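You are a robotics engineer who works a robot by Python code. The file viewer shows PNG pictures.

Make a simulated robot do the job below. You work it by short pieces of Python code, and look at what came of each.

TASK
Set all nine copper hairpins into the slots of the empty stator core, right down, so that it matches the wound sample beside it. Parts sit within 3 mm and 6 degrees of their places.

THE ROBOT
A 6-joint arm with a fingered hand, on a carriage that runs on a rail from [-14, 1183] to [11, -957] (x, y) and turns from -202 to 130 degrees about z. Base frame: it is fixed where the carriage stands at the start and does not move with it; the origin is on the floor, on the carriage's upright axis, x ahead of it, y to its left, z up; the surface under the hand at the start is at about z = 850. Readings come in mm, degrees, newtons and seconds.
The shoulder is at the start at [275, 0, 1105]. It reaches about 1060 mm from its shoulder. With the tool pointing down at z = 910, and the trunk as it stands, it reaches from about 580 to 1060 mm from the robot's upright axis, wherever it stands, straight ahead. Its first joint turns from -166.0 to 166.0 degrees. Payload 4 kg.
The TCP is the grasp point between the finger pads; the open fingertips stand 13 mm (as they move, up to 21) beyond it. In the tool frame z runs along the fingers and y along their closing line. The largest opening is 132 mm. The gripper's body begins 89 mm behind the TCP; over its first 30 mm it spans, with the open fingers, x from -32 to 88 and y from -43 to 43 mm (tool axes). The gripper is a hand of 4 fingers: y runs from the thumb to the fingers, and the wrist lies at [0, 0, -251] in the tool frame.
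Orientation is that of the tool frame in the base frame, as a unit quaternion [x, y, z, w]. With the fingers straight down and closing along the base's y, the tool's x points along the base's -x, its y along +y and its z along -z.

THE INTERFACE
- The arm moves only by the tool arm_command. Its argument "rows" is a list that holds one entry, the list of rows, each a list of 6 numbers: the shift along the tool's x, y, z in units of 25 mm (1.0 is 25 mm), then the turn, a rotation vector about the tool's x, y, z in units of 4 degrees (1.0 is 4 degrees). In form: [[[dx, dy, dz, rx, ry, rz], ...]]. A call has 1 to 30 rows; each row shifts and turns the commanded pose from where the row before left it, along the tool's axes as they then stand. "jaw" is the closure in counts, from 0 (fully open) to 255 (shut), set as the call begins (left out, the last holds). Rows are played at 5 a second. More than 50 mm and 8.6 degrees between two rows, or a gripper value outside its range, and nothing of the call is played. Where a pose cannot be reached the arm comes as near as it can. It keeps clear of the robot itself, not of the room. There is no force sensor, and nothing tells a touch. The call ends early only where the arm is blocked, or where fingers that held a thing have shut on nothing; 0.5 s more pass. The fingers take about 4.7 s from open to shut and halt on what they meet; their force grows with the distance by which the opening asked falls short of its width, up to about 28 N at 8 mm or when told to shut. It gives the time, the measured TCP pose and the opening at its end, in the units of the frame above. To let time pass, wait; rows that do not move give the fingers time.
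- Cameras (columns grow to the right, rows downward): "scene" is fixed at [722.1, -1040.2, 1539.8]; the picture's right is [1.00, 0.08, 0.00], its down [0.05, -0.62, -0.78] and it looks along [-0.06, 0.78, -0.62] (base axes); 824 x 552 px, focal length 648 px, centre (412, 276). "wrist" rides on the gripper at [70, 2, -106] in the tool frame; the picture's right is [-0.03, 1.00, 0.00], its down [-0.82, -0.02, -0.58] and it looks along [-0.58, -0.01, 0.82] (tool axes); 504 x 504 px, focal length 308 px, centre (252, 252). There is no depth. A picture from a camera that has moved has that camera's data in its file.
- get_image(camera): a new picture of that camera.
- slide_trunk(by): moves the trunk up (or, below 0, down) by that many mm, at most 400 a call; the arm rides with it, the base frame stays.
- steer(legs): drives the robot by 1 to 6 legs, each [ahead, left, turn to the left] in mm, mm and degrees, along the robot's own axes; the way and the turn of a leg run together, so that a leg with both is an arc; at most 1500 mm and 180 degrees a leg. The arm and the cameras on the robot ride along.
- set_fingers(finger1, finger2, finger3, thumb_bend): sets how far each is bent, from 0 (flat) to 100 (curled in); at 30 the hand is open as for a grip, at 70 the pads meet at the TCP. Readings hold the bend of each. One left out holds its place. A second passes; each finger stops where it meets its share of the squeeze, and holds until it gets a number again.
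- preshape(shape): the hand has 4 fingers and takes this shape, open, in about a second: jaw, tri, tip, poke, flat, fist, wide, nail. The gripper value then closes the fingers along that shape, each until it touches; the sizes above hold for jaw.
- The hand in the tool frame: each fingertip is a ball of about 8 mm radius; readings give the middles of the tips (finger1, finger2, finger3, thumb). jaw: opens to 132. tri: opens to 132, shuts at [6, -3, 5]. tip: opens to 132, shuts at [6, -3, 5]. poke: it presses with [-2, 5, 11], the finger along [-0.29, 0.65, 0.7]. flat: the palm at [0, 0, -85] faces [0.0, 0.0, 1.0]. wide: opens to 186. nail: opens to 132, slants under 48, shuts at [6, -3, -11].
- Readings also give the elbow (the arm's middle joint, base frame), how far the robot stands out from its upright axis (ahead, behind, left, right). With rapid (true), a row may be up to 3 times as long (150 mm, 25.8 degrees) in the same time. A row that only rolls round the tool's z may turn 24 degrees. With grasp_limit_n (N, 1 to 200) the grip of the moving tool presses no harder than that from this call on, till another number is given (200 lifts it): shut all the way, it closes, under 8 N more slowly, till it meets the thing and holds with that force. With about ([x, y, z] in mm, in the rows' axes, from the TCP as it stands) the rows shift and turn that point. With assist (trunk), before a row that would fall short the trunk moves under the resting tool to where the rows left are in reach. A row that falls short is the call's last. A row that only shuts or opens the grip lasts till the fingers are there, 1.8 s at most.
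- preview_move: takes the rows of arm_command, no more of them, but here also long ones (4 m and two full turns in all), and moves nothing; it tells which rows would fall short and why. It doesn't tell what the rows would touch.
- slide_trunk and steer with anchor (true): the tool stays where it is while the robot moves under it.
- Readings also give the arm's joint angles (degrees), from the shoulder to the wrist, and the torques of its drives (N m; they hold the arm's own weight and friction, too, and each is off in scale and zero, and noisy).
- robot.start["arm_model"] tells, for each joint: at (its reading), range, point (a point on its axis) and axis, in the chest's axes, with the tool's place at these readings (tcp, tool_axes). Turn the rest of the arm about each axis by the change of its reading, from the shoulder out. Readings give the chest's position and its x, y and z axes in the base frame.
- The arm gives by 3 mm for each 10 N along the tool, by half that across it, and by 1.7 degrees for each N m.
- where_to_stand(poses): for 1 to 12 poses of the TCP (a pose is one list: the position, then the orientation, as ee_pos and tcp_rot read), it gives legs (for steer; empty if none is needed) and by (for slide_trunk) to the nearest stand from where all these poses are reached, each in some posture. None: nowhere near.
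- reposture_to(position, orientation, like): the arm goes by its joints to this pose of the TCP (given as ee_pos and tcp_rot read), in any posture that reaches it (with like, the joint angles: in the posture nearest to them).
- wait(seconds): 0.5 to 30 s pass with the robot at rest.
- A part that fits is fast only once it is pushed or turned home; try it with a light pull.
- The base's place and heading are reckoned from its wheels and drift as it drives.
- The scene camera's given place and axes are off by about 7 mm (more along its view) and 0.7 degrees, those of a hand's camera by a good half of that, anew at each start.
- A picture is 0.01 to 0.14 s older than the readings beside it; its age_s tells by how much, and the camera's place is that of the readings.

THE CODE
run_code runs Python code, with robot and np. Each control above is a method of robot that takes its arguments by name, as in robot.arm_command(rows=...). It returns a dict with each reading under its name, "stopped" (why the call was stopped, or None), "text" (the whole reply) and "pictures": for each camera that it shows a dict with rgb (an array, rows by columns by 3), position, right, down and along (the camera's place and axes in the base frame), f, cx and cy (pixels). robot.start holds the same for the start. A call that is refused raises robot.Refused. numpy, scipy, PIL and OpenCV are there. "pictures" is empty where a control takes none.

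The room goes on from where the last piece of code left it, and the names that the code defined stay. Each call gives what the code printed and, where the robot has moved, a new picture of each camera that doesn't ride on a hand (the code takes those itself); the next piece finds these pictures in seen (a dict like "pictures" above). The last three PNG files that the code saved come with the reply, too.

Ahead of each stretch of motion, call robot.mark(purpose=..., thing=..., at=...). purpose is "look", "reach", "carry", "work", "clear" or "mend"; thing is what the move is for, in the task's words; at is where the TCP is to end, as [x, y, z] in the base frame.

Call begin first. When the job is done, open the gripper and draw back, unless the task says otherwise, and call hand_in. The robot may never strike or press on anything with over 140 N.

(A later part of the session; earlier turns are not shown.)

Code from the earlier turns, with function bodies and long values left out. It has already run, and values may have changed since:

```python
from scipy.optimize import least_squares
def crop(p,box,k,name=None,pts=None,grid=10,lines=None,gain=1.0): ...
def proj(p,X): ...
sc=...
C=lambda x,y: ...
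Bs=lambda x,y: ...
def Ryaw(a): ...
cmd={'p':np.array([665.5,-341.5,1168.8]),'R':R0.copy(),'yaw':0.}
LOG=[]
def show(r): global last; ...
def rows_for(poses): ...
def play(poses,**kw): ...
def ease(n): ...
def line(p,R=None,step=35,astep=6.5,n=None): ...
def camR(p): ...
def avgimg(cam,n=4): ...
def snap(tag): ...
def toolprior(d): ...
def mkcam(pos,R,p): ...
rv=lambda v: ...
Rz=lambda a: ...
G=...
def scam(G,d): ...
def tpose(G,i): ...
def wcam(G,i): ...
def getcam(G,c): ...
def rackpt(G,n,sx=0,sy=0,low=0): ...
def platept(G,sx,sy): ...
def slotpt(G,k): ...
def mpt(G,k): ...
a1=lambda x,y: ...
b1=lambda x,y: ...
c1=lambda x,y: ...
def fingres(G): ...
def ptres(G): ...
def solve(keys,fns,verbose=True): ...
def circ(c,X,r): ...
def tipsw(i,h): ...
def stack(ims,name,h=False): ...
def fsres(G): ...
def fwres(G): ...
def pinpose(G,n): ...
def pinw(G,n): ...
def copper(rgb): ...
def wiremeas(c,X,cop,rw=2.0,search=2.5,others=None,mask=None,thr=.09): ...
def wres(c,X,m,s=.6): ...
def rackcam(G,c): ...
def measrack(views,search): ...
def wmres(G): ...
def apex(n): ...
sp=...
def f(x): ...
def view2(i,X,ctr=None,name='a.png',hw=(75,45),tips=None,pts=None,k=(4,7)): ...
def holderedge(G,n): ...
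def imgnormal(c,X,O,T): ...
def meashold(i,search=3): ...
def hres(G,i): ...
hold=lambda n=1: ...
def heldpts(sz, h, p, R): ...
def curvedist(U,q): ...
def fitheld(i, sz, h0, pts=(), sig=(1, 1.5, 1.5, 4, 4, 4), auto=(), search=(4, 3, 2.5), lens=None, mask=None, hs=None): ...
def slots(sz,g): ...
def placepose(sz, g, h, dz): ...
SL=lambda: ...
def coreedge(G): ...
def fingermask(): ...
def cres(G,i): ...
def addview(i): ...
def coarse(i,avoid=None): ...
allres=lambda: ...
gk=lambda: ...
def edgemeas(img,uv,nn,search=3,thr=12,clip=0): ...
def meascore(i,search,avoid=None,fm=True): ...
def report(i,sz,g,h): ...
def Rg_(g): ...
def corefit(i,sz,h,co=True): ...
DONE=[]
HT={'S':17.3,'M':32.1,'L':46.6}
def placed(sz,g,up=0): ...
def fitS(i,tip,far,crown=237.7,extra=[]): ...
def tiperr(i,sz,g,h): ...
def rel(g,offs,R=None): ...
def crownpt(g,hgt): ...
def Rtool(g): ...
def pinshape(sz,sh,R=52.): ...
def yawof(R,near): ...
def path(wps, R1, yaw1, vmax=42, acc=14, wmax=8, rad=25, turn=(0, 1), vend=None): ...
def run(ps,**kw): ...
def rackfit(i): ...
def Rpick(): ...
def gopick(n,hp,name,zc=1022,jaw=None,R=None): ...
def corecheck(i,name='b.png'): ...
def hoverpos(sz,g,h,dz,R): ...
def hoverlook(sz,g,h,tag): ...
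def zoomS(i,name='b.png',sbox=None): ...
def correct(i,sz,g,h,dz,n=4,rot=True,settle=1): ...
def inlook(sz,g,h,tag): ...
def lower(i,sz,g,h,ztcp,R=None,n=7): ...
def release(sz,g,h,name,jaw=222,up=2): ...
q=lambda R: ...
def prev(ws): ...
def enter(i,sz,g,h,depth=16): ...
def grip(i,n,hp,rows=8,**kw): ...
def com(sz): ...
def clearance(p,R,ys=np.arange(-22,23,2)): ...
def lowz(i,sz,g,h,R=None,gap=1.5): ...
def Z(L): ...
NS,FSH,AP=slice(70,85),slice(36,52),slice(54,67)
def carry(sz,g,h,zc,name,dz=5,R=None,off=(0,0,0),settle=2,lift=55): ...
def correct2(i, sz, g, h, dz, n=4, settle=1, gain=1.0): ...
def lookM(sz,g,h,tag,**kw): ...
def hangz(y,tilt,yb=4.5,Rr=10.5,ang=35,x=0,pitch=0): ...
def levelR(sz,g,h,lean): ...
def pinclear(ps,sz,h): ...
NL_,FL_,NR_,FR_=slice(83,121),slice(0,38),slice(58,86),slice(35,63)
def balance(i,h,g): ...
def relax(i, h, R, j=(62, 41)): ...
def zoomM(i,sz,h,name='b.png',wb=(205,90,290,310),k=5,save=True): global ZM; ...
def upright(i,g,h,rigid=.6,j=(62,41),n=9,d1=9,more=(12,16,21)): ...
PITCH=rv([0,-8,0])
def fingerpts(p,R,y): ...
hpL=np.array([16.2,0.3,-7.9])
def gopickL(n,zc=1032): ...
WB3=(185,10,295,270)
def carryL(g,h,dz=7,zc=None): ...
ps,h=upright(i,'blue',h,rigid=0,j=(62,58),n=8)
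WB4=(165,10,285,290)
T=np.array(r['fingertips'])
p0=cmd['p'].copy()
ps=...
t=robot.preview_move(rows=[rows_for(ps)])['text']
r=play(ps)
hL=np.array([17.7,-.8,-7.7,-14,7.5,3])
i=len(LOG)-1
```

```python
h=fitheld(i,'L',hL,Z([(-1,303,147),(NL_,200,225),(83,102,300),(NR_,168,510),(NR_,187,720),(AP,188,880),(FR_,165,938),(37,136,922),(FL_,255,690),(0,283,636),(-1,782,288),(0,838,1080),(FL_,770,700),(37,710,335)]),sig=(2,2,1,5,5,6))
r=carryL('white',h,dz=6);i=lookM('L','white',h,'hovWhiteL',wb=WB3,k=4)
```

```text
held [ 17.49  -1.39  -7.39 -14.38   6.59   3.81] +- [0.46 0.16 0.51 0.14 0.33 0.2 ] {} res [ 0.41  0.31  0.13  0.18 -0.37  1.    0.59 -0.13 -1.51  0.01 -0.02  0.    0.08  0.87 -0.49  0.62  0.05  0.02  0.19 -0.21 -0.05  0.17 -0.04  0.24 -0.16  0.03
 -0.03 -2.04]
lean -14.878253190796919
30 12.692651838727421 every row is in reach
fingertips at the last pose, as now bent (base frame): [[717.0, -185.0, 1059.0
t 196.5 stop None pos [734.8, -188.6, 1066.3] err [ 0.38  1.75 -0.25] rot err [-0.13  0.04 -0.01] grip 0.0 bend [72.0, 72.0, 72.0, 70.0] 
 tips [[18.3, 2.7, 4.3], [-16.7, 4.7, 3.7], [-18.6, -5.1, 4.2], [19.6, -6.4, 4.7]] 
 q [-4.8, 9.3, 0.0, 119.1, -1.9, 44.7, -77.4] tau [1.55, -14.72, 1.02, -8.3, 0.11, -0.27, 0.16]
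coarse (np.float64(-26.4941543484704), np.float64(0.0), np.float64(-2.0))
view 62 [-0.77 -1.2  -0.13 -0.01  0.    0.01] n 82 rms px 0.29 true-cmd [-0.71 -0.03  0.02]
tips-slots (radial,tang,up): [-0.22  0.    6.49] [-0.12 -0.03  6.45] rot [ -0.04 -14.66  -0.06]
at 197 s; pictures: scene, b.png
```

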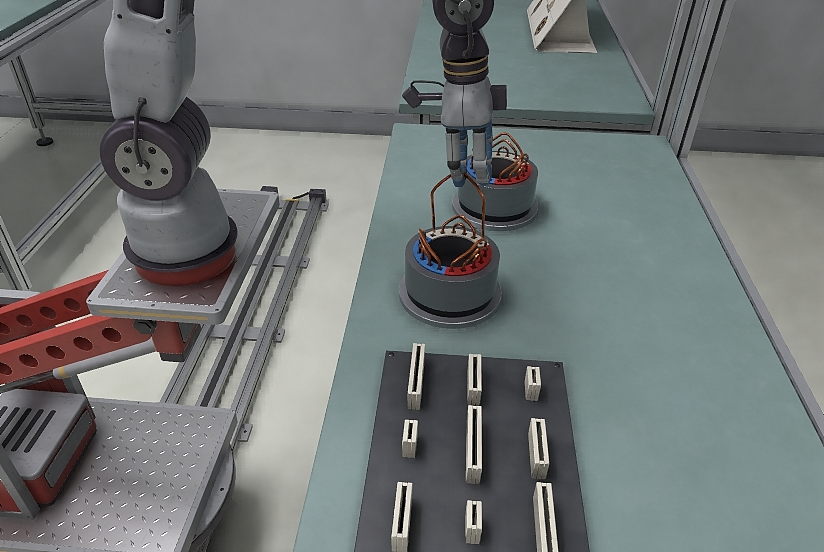

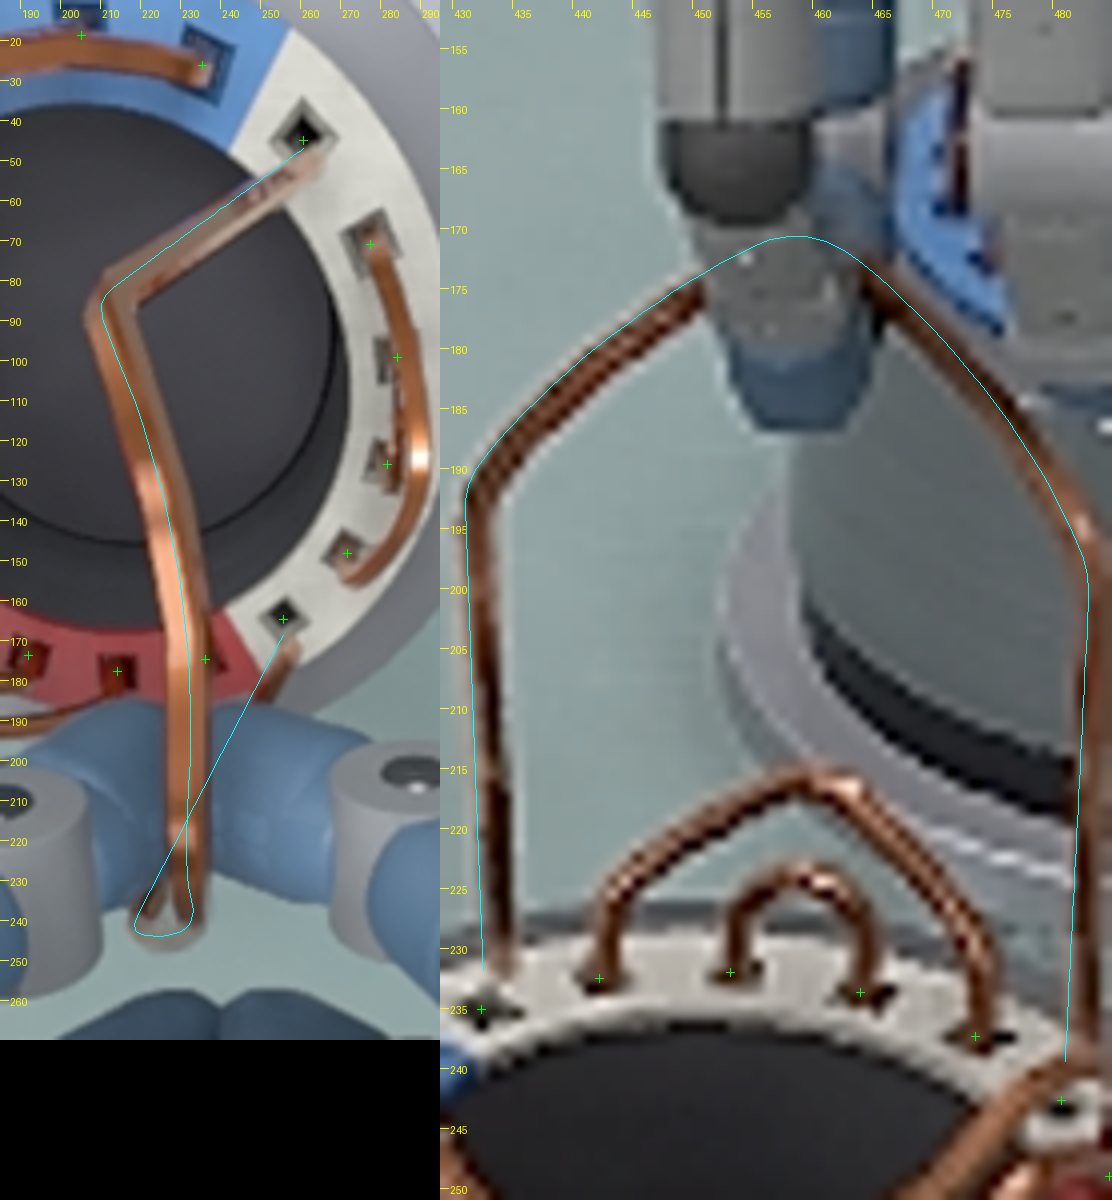

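```python
h=fitheld(i,'L',h,Z([(-1,311,163),(NL_,200,238),(83,108,305),(NR_,165,510),(NR_,187,720),(AP,188,880),(FR_,165,940),(FL_,270,690),(0,292,648),(-1,503,972),(NL_,488,700),(FL_,1090,900),(83,484,495),(NR_,600,368),(FR_,985,383)]),sig=(1,1,1,3,3,3))
report(i,'L','white',h)
r=correct2(i,'L','white',h,3.5,n=4,settle=1,gain=.5)
i=lookM('L','white',h,'hovWhiteL2',wb=WB3,k=4)
```

```text
held [ 17.47  -1.59  -6.75 -15.2    5.54   3.36] +- [0.42 0.17 0.52 0.15 0.32 0.29] {} res [ 0.32  0.61 -0.26 -0.4  -1.72  1.12 -0.55  0.12 -0.9  -0.    0.41 -0.05  0.04  0.29  0.34  0.18  0.2  -0.16 -0.08  0.19  0.52 -0.03  0.11  0.   -1.27  0.13
  0.8   0.93  0.24 -0.2 ]
tips-slots (radial,tang,up): [ 1.63 -2.36  6.84] [ 1.23 -2.41  5.29] rot [ -1.06 -15.48   0.44]
t 197.7 stop None pos [732.6, -191.5, 1062.6] err [-0.34  0.09 -1.23] rot err [-0.42 -0.04  0.  ] grip 0.0 bend [72.0, 72.0, 72.0, 70.0] 
 tips [[18.2, 1.6, 3.6], [-16.7, 4.7, 3.7], [-18.0, -4.0, 3.8], [19.6, -6.4, 4.7]] 
 q [-4.7, 9.5, 0.0, 119.4, -1.8, 44.8, -77.6] tau [1.49, -14.41, 1.08, -8.21, 0.04, -0.2, 0.22]
coarse (np.float64(-24.318326872944425), np.float64(0.5), np.float64(-1.5))
view 63 [-0.59 -0.75  0.62 -0.01 -0.01  0.06] n 85 rms px 0.28 true-cmd [-1.5   0.16 -0.33]
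tips-slots (radial,tang,up): [-0.08  0.6   3.55] [-0.48  0.56  2.61] rot [ -0.63 -15.33   0.37]
at 198 s; pictures: scene, b.png
```

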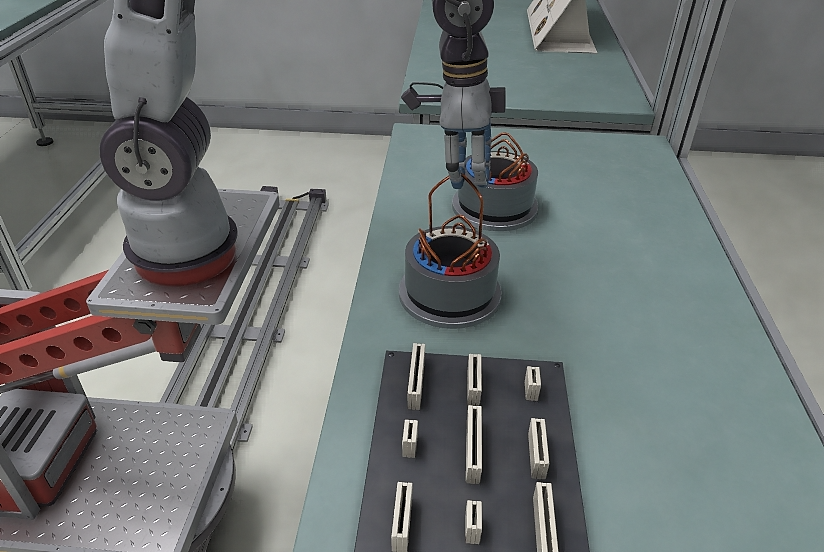

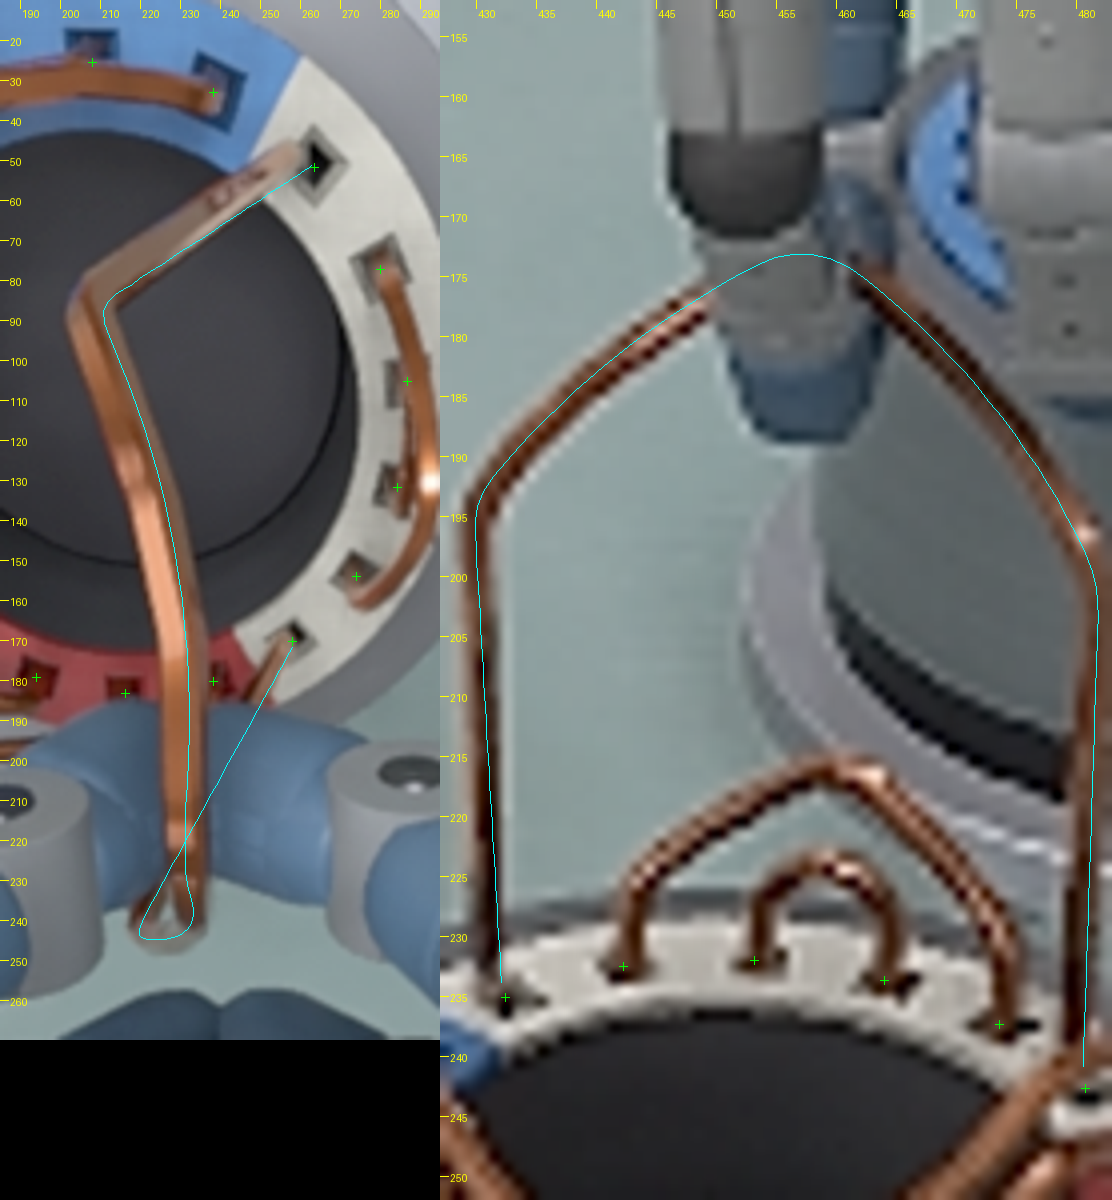

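```python
h=fitheld(i,'L',h,Z([(-1,291,157),(NL_,190,222),(83,92,302),(NR_,155,510),(NR_,184,720),(AP,186,880),(FR_,168,942),(FL_,257,690),(0,282,642),(-1,489,980),(NL_,482,700),(FL_,1078,900),(83,480,512),(NR_,600,368),(FR_,985,402)]),sig=(1,1,1,3,3,3))
report(i,'L','white',h)
r=robot.wait(seconds=0.8);show(r)
i=lookM('L','white',h,'hovWhiteL3',wb=WB3,k=4)
```

```text
held [ 17.78  -1.7   -7.41 -14.08   6.02   2.54] +- [0.45 0.16 0.57 0.15 0.32 0.29] {} res [ 0.03 -0.25 -1.03 -1.46 -1.66  1.15 -0.68  0.17 -0.18  0.    0.14 -0.02  0.23  1.5   0.06  0.03 -0.05 -0.21 -0.3   0.74  0.9  -0.04 -0.21 -0.01 -1.15 -0.56
  0.36  0.42 -0.35  0.27]
tips-slots (radial,tang,up): [-2.21  1.92  3.64] [-3.72  1.87  3.19] rot [ -0.19 -14.17   1.12]
t 198.5 stop None pos [732.6, -191.5, 1062.5] err [-0.34  0.09 -1.33] rot err [-0.42 -0.04  0.  ] grip 0.0 bend [72.0, 72.0, 72.0, 70.0] 
 tips [[18.2, 1.6, 3.6], [-16.7, 4.7, 3.7], [-18.0, -4.0, 3.8], [19.6, -6.4, 4.7]] 
 q [-4.7, 9.5, 0.0, 119.3, -1.8, 44.8, -77.6] tau [1.7, -14.55, 1.04, -8.49, 0.04, -0.27, 0.19]
coarse (np.float64(-23.597192477367326), np.float64(1.0), np.float64(-1.0))
view 64 [-0.65 -0.71  0.63 -0.03  0.01  0.05] n 86 rms px 0.33 true-cmd [-1.52  0.19 -0.38]
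tips-slots (radial,tang,up): [-2.24  1.97  3.59] [-3.74  1.92  3.15] rot [ -0.18 -14.14   1.11]
at 199 s; pictures: scene, b.png
```

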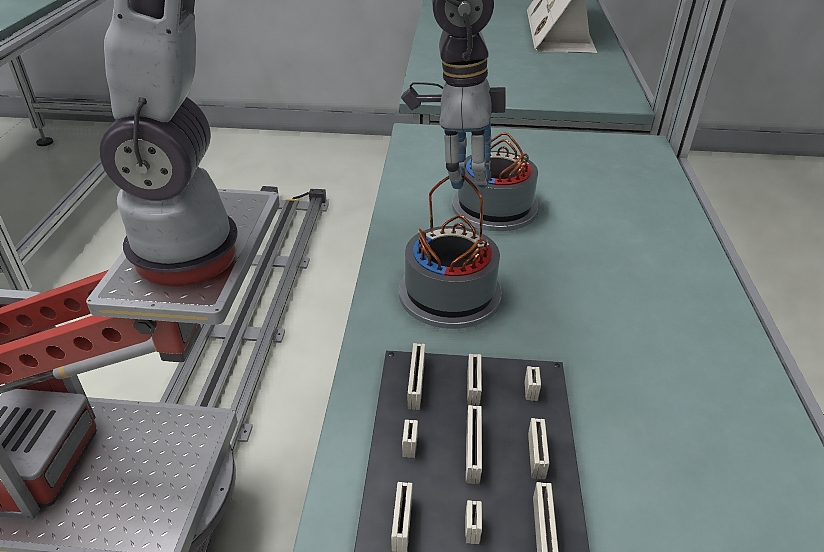

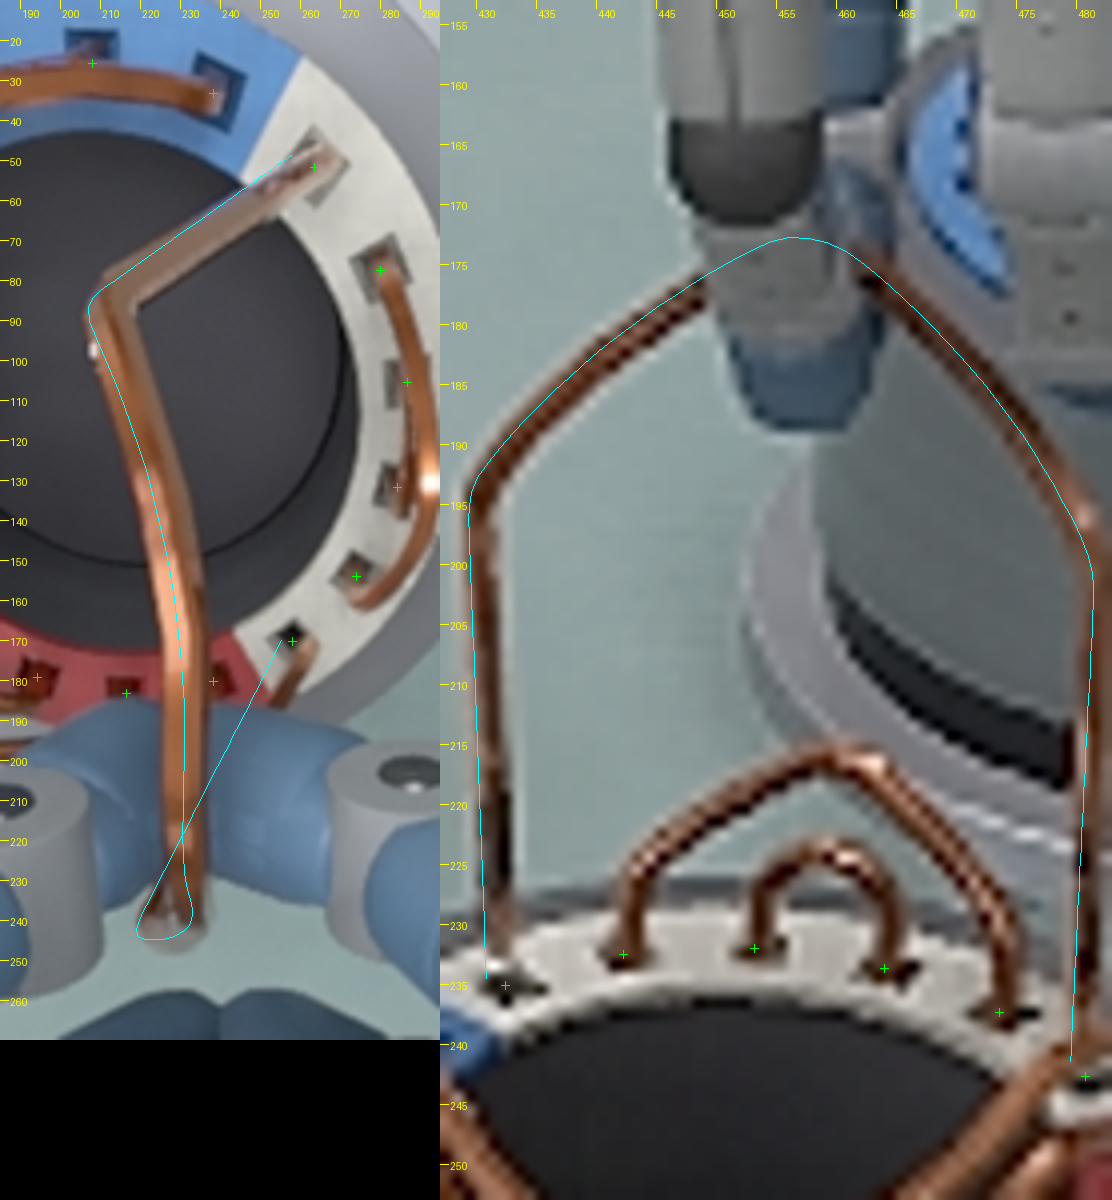

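```python
ims=[]
for t in (2.5,0.7,0.55):
    r=robot.wait(seconds=t);p=robot.get_image(camera='wrist')['pictures']['wrist'];print(r['time'],r['fingertips'])
    ims.append(crop(p,(235,30,285,195),7,gain=1.2,grid=5,pts=proj(wcam(G,i),SL())))
last=r
stack(ims,'a.png',True)
```

```text
201.0 [[18.2, 1.6, 3.6], [-16.7, 4.7, 3.7], [-18.0, -4.0, 3.8], [19.6, -6.4, 4.7]]
201.7 [[18.2, 1.6, 3.6], [-16.7, 4.7, 3.7], [-18.0, -4.0, 3.8], [19.6, -6.4, 4.7]]
202.3 [[18.2, 1.6, 3.6], [-16.7, 4.7, 3.7], [-18.0, -4.0, 3.8], [19.6, -6.4, 4.7]]
at 202 s; pictures: scene, a.png
```

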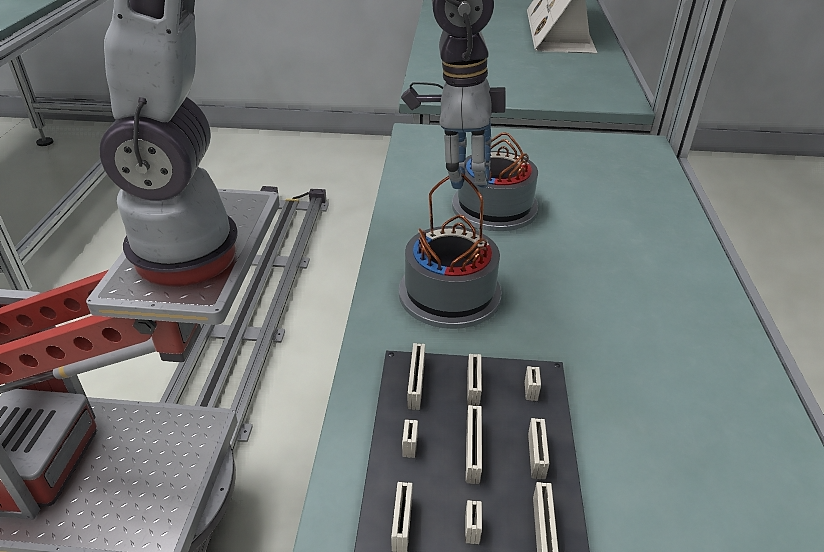

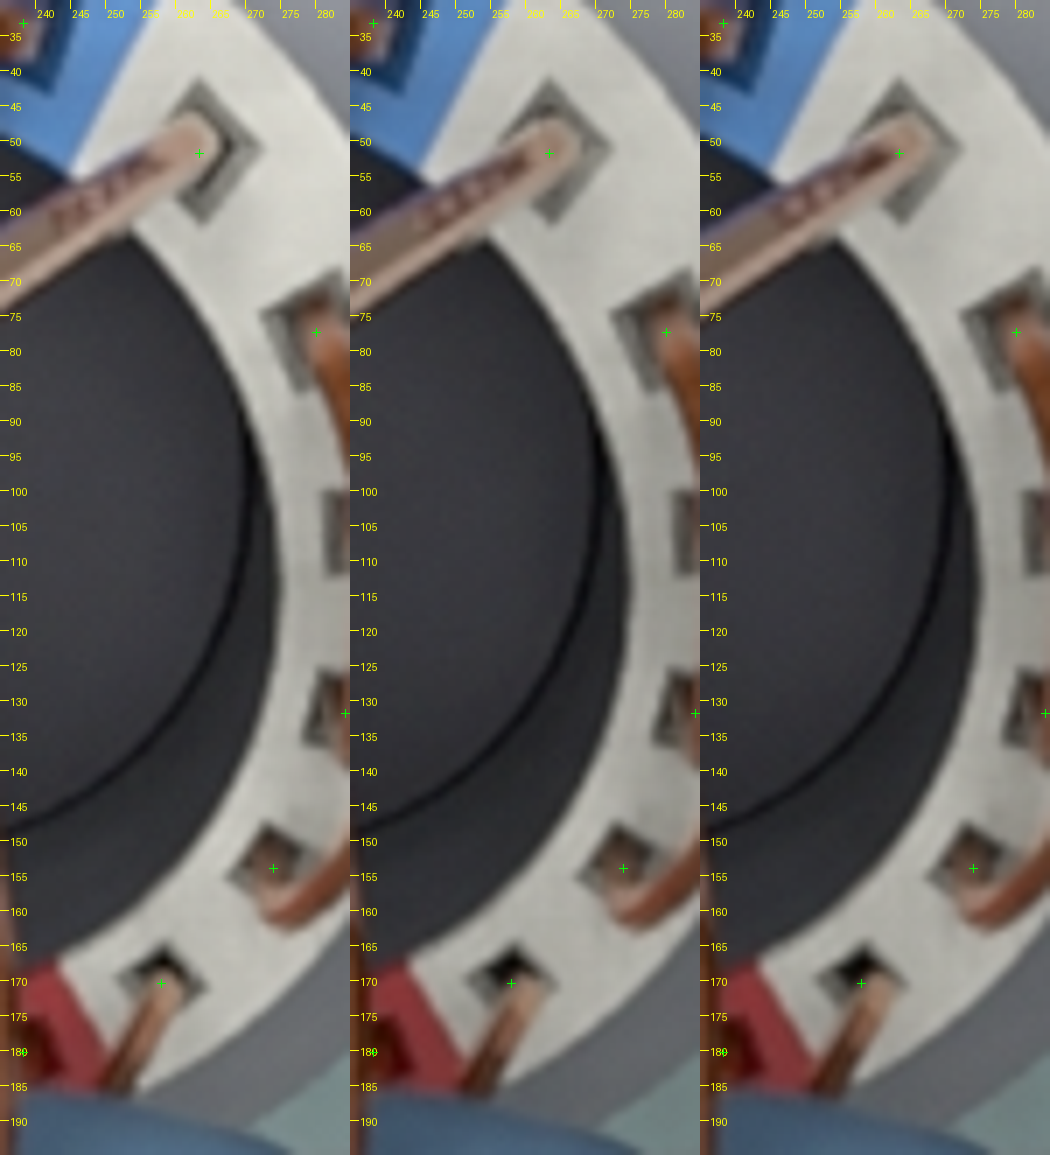

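```python
h=fitheld(i,'L',h+[0,0,0,-1.3,0,0],[('w',-1,(262.8,50.7),.5),('w',0,(259.4,171.4),.5)],sig=(.3,.3,.3,3,3,3));report(i,'L','white',h)
p0,R0_=tpose(G,i);X=heldpts('L',h,p0,R0_);s=slots('L','white');a=X[-1]-X[0];b=s[1]-s[0];dy=np.degrees(np.cross(a/np.linalg.norm(a),b/np.linalg.norm(b))[2]);e=tiperr(i,'L','white',h);print(dy,e)
ps=[]
for f,z in((.15,3),(.45,2.6),(.8,2),(1,1),(1,-.5),(1,-2),(1,-3.3),(1,-4)):
    R=Rz(dy*f*.8)@R0_;p=hoverpos('L','white',h,z,R)+np.r_[e[:2],0]*(1-f);ps.append((cmd['p']+p-p0,R@R0_.T@cmd['R']))
r=play(ps);i=lookM('L','white',h,'mouthWhiteL',wb=WB3,k=4)
```

```text
held [ 17.77  -1.7   -7.39 -15.48   5.63   2.59] +- [0.3  0.3  0.3  0.18 0.17 0.35] {} res [ 0.01 -0.24 -0.02  0.32]
tips-slots (radial,tang,up): [0.83 1.22 4.16] [-0.64  1.17  3.23] rot [ -0.52 -15.55   1.14]
-1.057830805457476 [-1.17  0.29  3.7 ]
t 204.1 stop None pos [732.7, -191.2, 1053.8] err [-1.18  0.9  -2.33] rot err [ 0.18 -0.07  0.43] grip 0.0 bend [72.0, 72.0, 72.0, 70.0] 
 tips [[18.2, 1.6, 3.6], [-16.7, 4.7, 3.7], [-18.0, -4.0, 3.8], [19.6, -6.4, 4.7]] 
 q [-4.5, 10.2, 0.0, 119.8, -1.2, 43.6, -77.7] tau [1.7, -14.92, 0.82, -8.05, 0.04, -0.33, 0.22]
coarse (np.float64(-21.936654866436786), np.float64(1.0), np.float64(-1.5))
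view 65 [-0.9  -0.73  1.36 -0.02  0.01 -0.01] n 77 rms px 0.22 true-cmd [-1.55  0.93  0.26]
tips-slots (radial,tang,up): [ 2.15  0.56 -2.82] [ 1.4   0.51 -3.56] rot [ -0.45 -16.1    0.6 ]
at 204 s; pictures: scene, b.png
```

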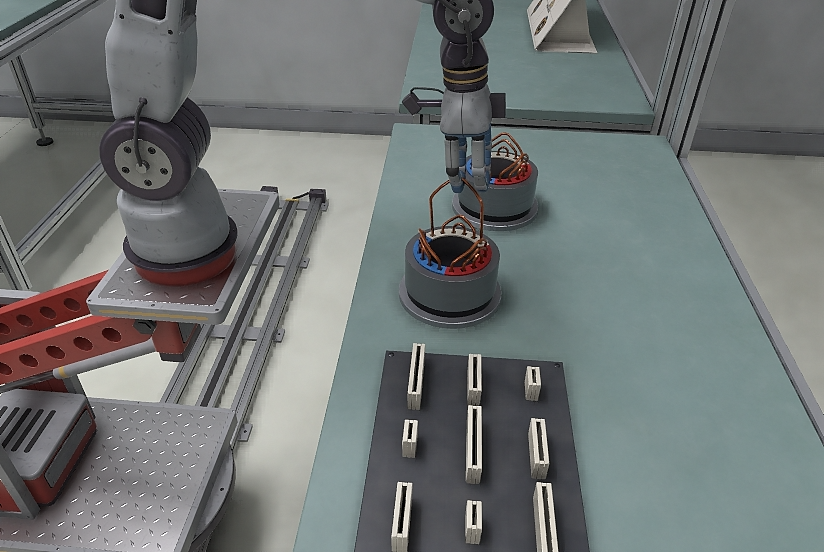

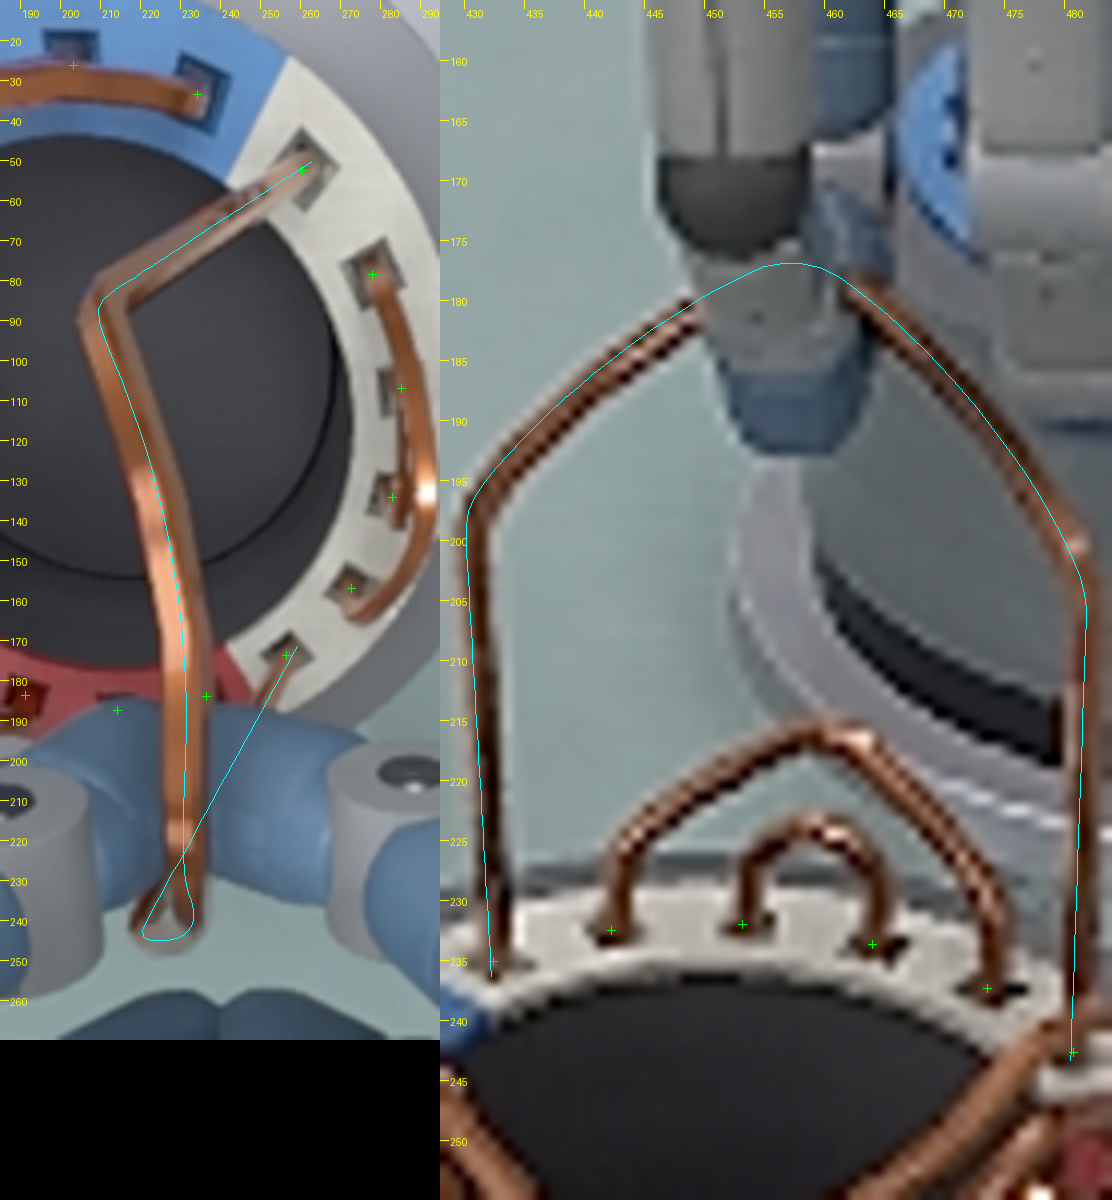

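```python
h[3]+=.6
ps,h=upright(i,'white',h,rigid=0,j=(62,58),n=8)
r=play(ps);i=lookM('L','white',h,'inWhiteL',wb=WB4,k=4)
```

```text
every row is in reach [-0.1   0.01 -0.99]
t 206.6 stop None pos [740.1, -160.6, 1036.8] err [-0.62 -0.84 -1.1 ] rot err [-0.19 -0.13  0.33] grip 0.0 bend [72.0, 72.0, 72.0, 70.0] 
 tips [[18.2, 1.6, 3.6], [-16.7, 4.7, 3.7], [-18.0, -4.0, 3.8], [19.6, -6.4, 4.7]] 
 q [-8.6, 13.1, 0.0, 119.0, -2.0, 42.1, -72.4] tau [1.88, -16.43, 0.84, -7.89, 0.04, -0.32, 0.2]
coarse (np.float64(-22.850954868975432), np.float64(0.5), np.float64(-1.0))
view 66 [-1.1   0.21  1.32 -0.01  0.    0.  ] n 89 rms px 0.17 true-cmd [-1.45  0.12  0.83]
tips-slots (radial,tang,up): [ -1.22  -0.38 -20.32] [ -1.16  -0.42 -20.44] rot [-0.09  0.2  -0.04]
at 207 s; pictures: scene, b.png
```

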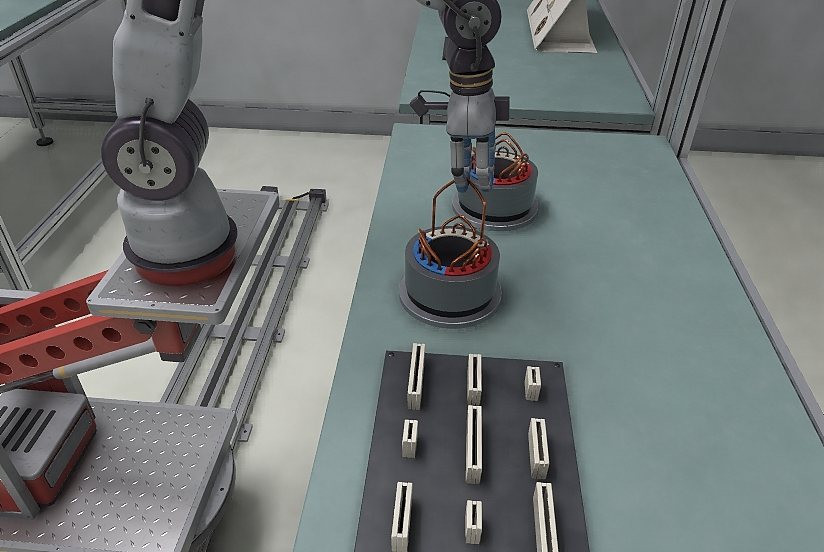

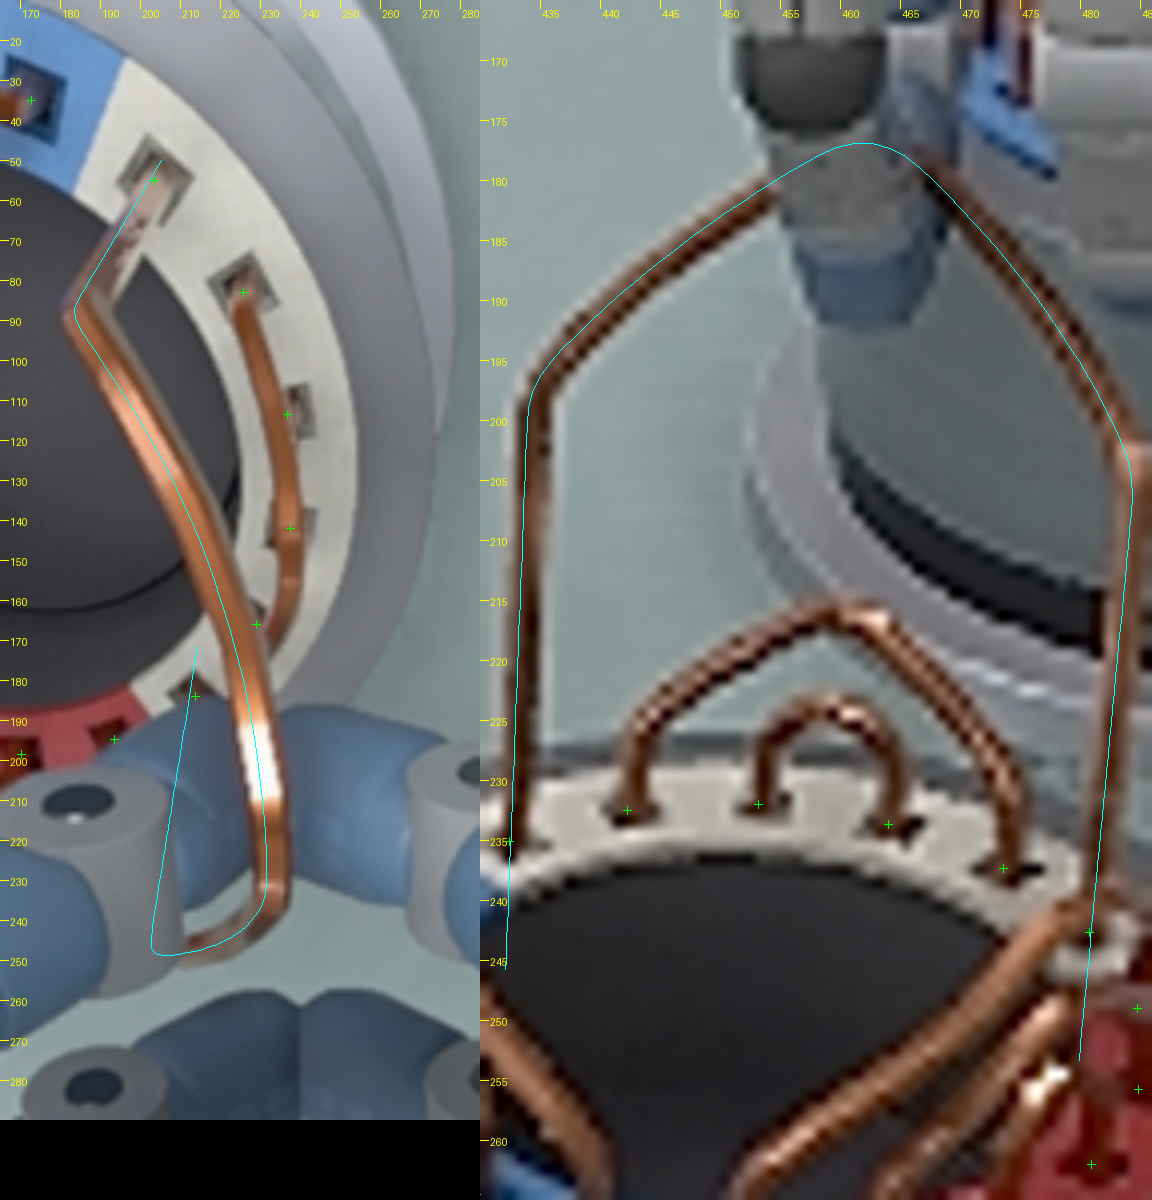

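```python
r=lower(i,'L','white',h,lowz(i,'L','white',h,gap=2.5))
assert not r['stopped']
i=release('L','white',h,'large copper hairpin',jaw=205,up=0.5)
c=wcam(G,i);crop(c,(0,0,300,280),4,'b.png',lines=[proj(c,placed(s,g)) for s,g in DONE],grid=50,gain=1.2)
```

```text
release z 992.5 drop 11.234621673481456
t 208.4 stop None pos [740.6, -157.1, 991.5] err [-0.02  1.88 -0.17] rot err [-0.19 -0.13  0.33] grip 0.0 bend [72.0, 72.0, 72.0, 70.0] 
 tips [[18.2, 1.6, 3.6], [-16.7, 4.7, 3.7], [-18.0, -4.0, 3.8], [19.6, -6.4, 4.7]] 
 q [-8.7, 17.4, 0.0, 121.8, -2.4, 35.1, -71.9] tau [1.77, -17.21, 1.02, -7.35, 0.04, -0.34, 0.14]
t 210.0 stop None pos [742.0, -158.7, 991.7] err [ 1.38  0.28 -0.47] rot err [-0.19 -0.13  0.33] grip 26.1 bend [62.0, 62.0, 62.0, 62.0] 
 tips [[18.0, 21.2, 4.4], [-18.9, 21.2, 5.2], [-18.6, -21.7, 5.0], [19.2, -21.2, 4.4]] 
 q [-8.7, 17.2, 0.0, 121.7, -2.4, 35.2, -71.9] tau [1.56, -16.71, 1.16, -7.46, 0.1, -0.21, 0.16]
coarse (np.float64(-23.01157805659661), np.float64(-1.0), np.float64(-2.0))
view 67 [-1.67 -0.41 -0.34  0.03 -0.04  0.01] n 71 rms px 0.32 true-cmd [-1.44  0.03 -0.57]
at 210 s; pictures: scene, a.png, b.png
```

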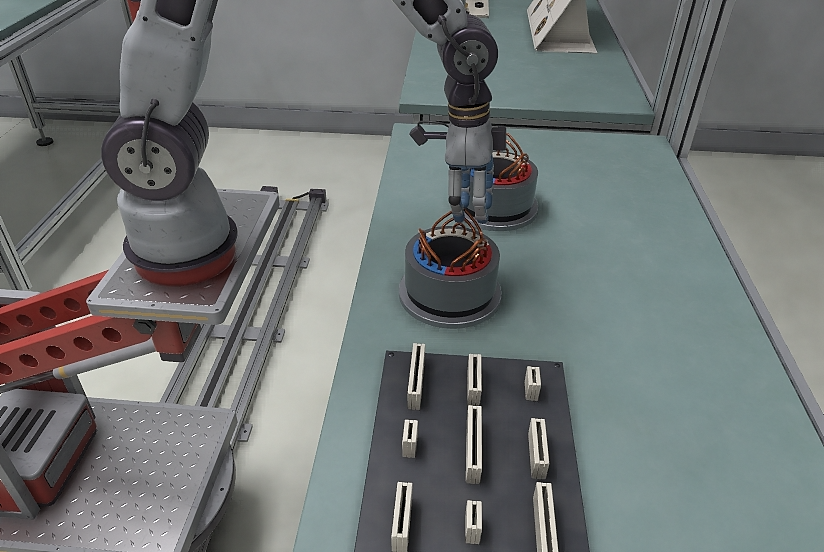

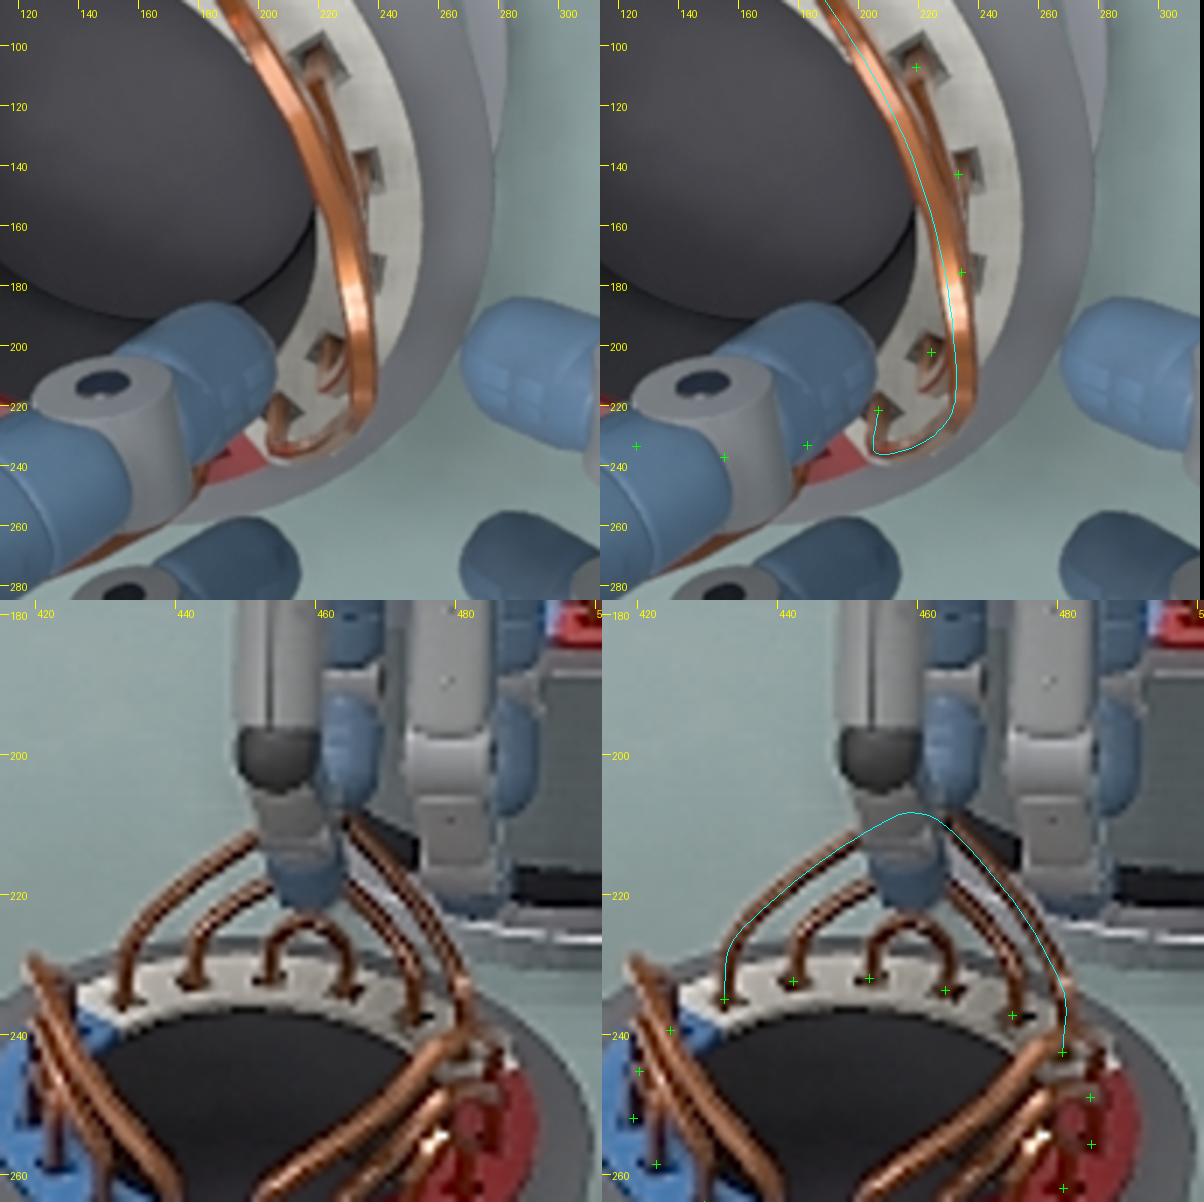

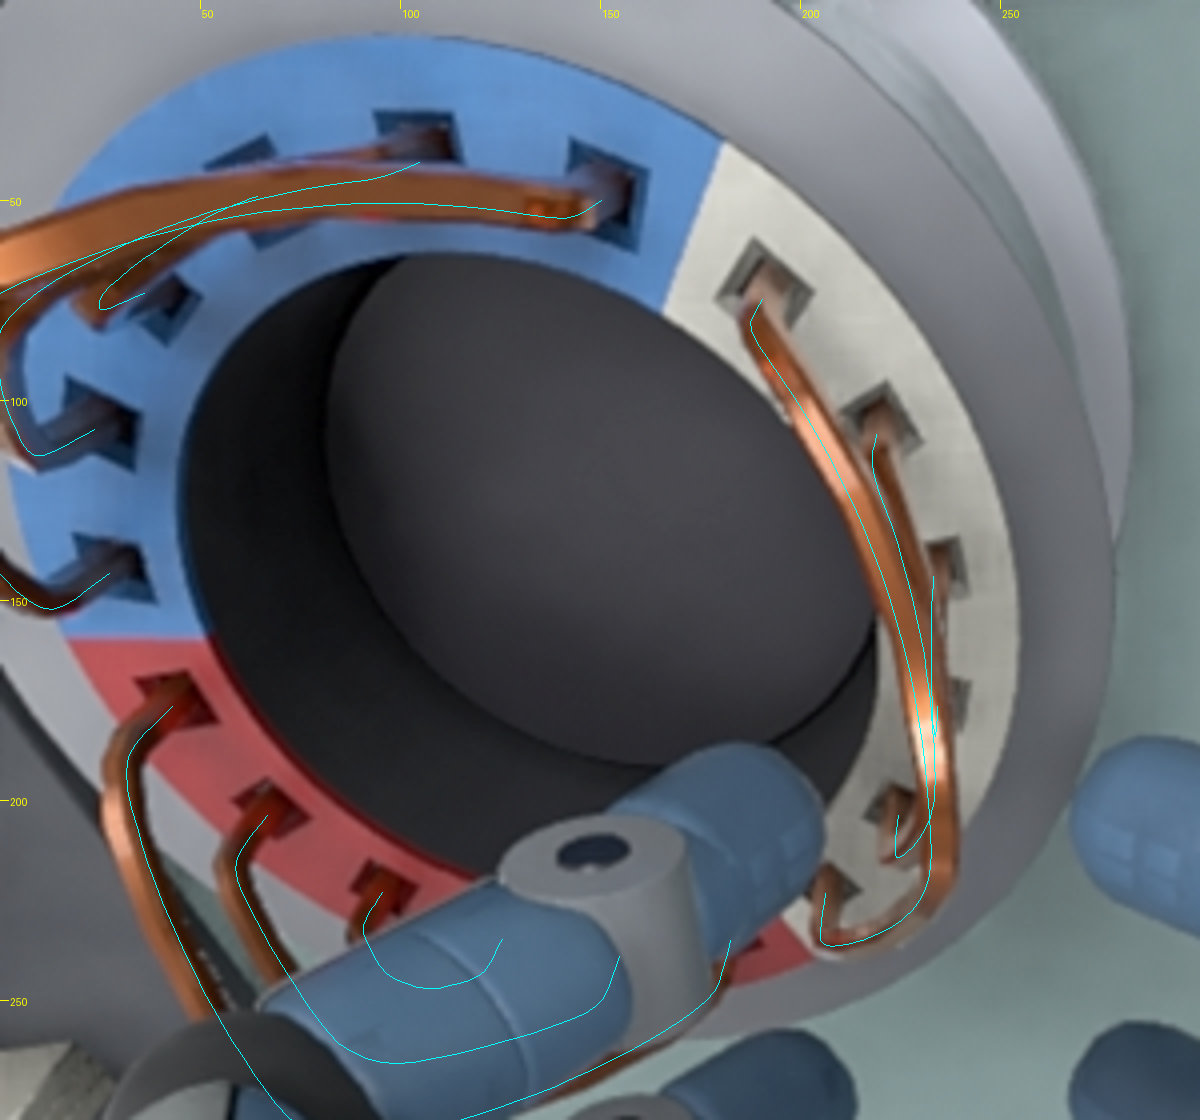

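```python
tg=[750,-70,1190]
robot.mark(purpose='clear',thing='stator core',at=tg)
ps=path([cmd['p']+[0,0,60],tg],Ryaw(-14),-14,turn=(1,2),vmax=22,acc=5,vend=2)
ps+=[ps[-1]]*max(0,19-len(ps))
assert robot.preview_move(rows=[rows_for(ps)])['text'].startswith('every')
r=run(ps,jaw=0)
d=snap('end');i=len(LOG)-1
cs=scam(G,d);cw=wcam(G,i)
def fitring(pts):
    f=lambda x:np.concatenate([proj(cs,slotpt({'core':np.r_[x[:2],G['core'][2:4],x[2]]},k))-q for k,q in pts.items()])
    x=least_squares(f,[750,-50,0]).x;return np.r_[x[:2],G['core'][2:4],x[2]]
rings={'core':fitring({k:sc[k] for k in sp}),'sample':fitring({k:Bs(*q) for k,q in sp.items()})}
keep=G['core'].copy();cop=copper(cs['rgb']);LN={}
for nm,cv in rings.items():
    G['core']=cv;out={};LN[nm]=[placed(s,g) for s,g in DONE]
    for s,g in DONE:
        X=placed(s,g);m=wiremeas(cs,X,cop,search=2);m=m[X[m[:,0].astype(int),2]>cv[2]+12]
        if len(m)>3:out[s+g]=(round(float(HT[s]+least_squares(lambda z:np.r_[wres(cs,X+[0,0,z[0]],m),z/5],[0.],loss='soft_l1').x[0]),1),len(m))
    print(nm,cv,out)
G['core']=keep
stack([stack([crop(cs,(405,198,502,285),7,gain=1.2),crop(cs,(458,122,540,198),8,gain=1.2)],None,True),stack([crop(cs,(405,198,502,285),7,gain=1.2,lines=[proj(cs,X) for X in LN['core']]),crop(cs,(458,122,540,198),8,gain=1.2,lines=[proj(cs,X) for X in LN['sample']])],None,True)],'a.png')
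crop(cw,(0,0,504,240),3,'b.png',grid=50)
```

```text
t 214.1 stop None pos [749.6, -69.9, 1187.7] err [-0.4  0.1 -2.3] rot err [ 0.09 -0.24 -0.02] grip 132.0 bend [30.0, 30.0, 30.0, 30.0] 
 tips [[17.6, 73.7, 5.9], [-18.3, 74.1, 4.9], [-17.7, -73.5, 5.3], [18.9, -73.8, 5.5]] 
 q [-18.0, 11.5, 0.0, 95.7, 0.1, 72.6, -58.1] tau [1.55, -16.53, 0.98, -9.42, 0.13, -0.05, 0.19]
core [ 712.28 -209.13  940.14   52.02    0.57] {'Swhite': (17.1, 12), 'Mred': (31.8, 5), 'Mwhite': (31.5, 31), 'Mblue': (33.5, 8), 'Lred': (46.0, 23), 'Lblue': (46.5, 8), 'Lwhite': (46.9, 47)}
sample [789.86  71.91 940.14  52.02   0.49] {'Swhite': (16.9, 11), 'Mred': (30.8, 22), 'Mwhite': (31.0, 33), 'Lred': (46.7, 24), 'Lblue': (46.9, 6), 'Lwhite': (45.8, 47)}
at 214 s; pictures: scene, a.png, b.png
```

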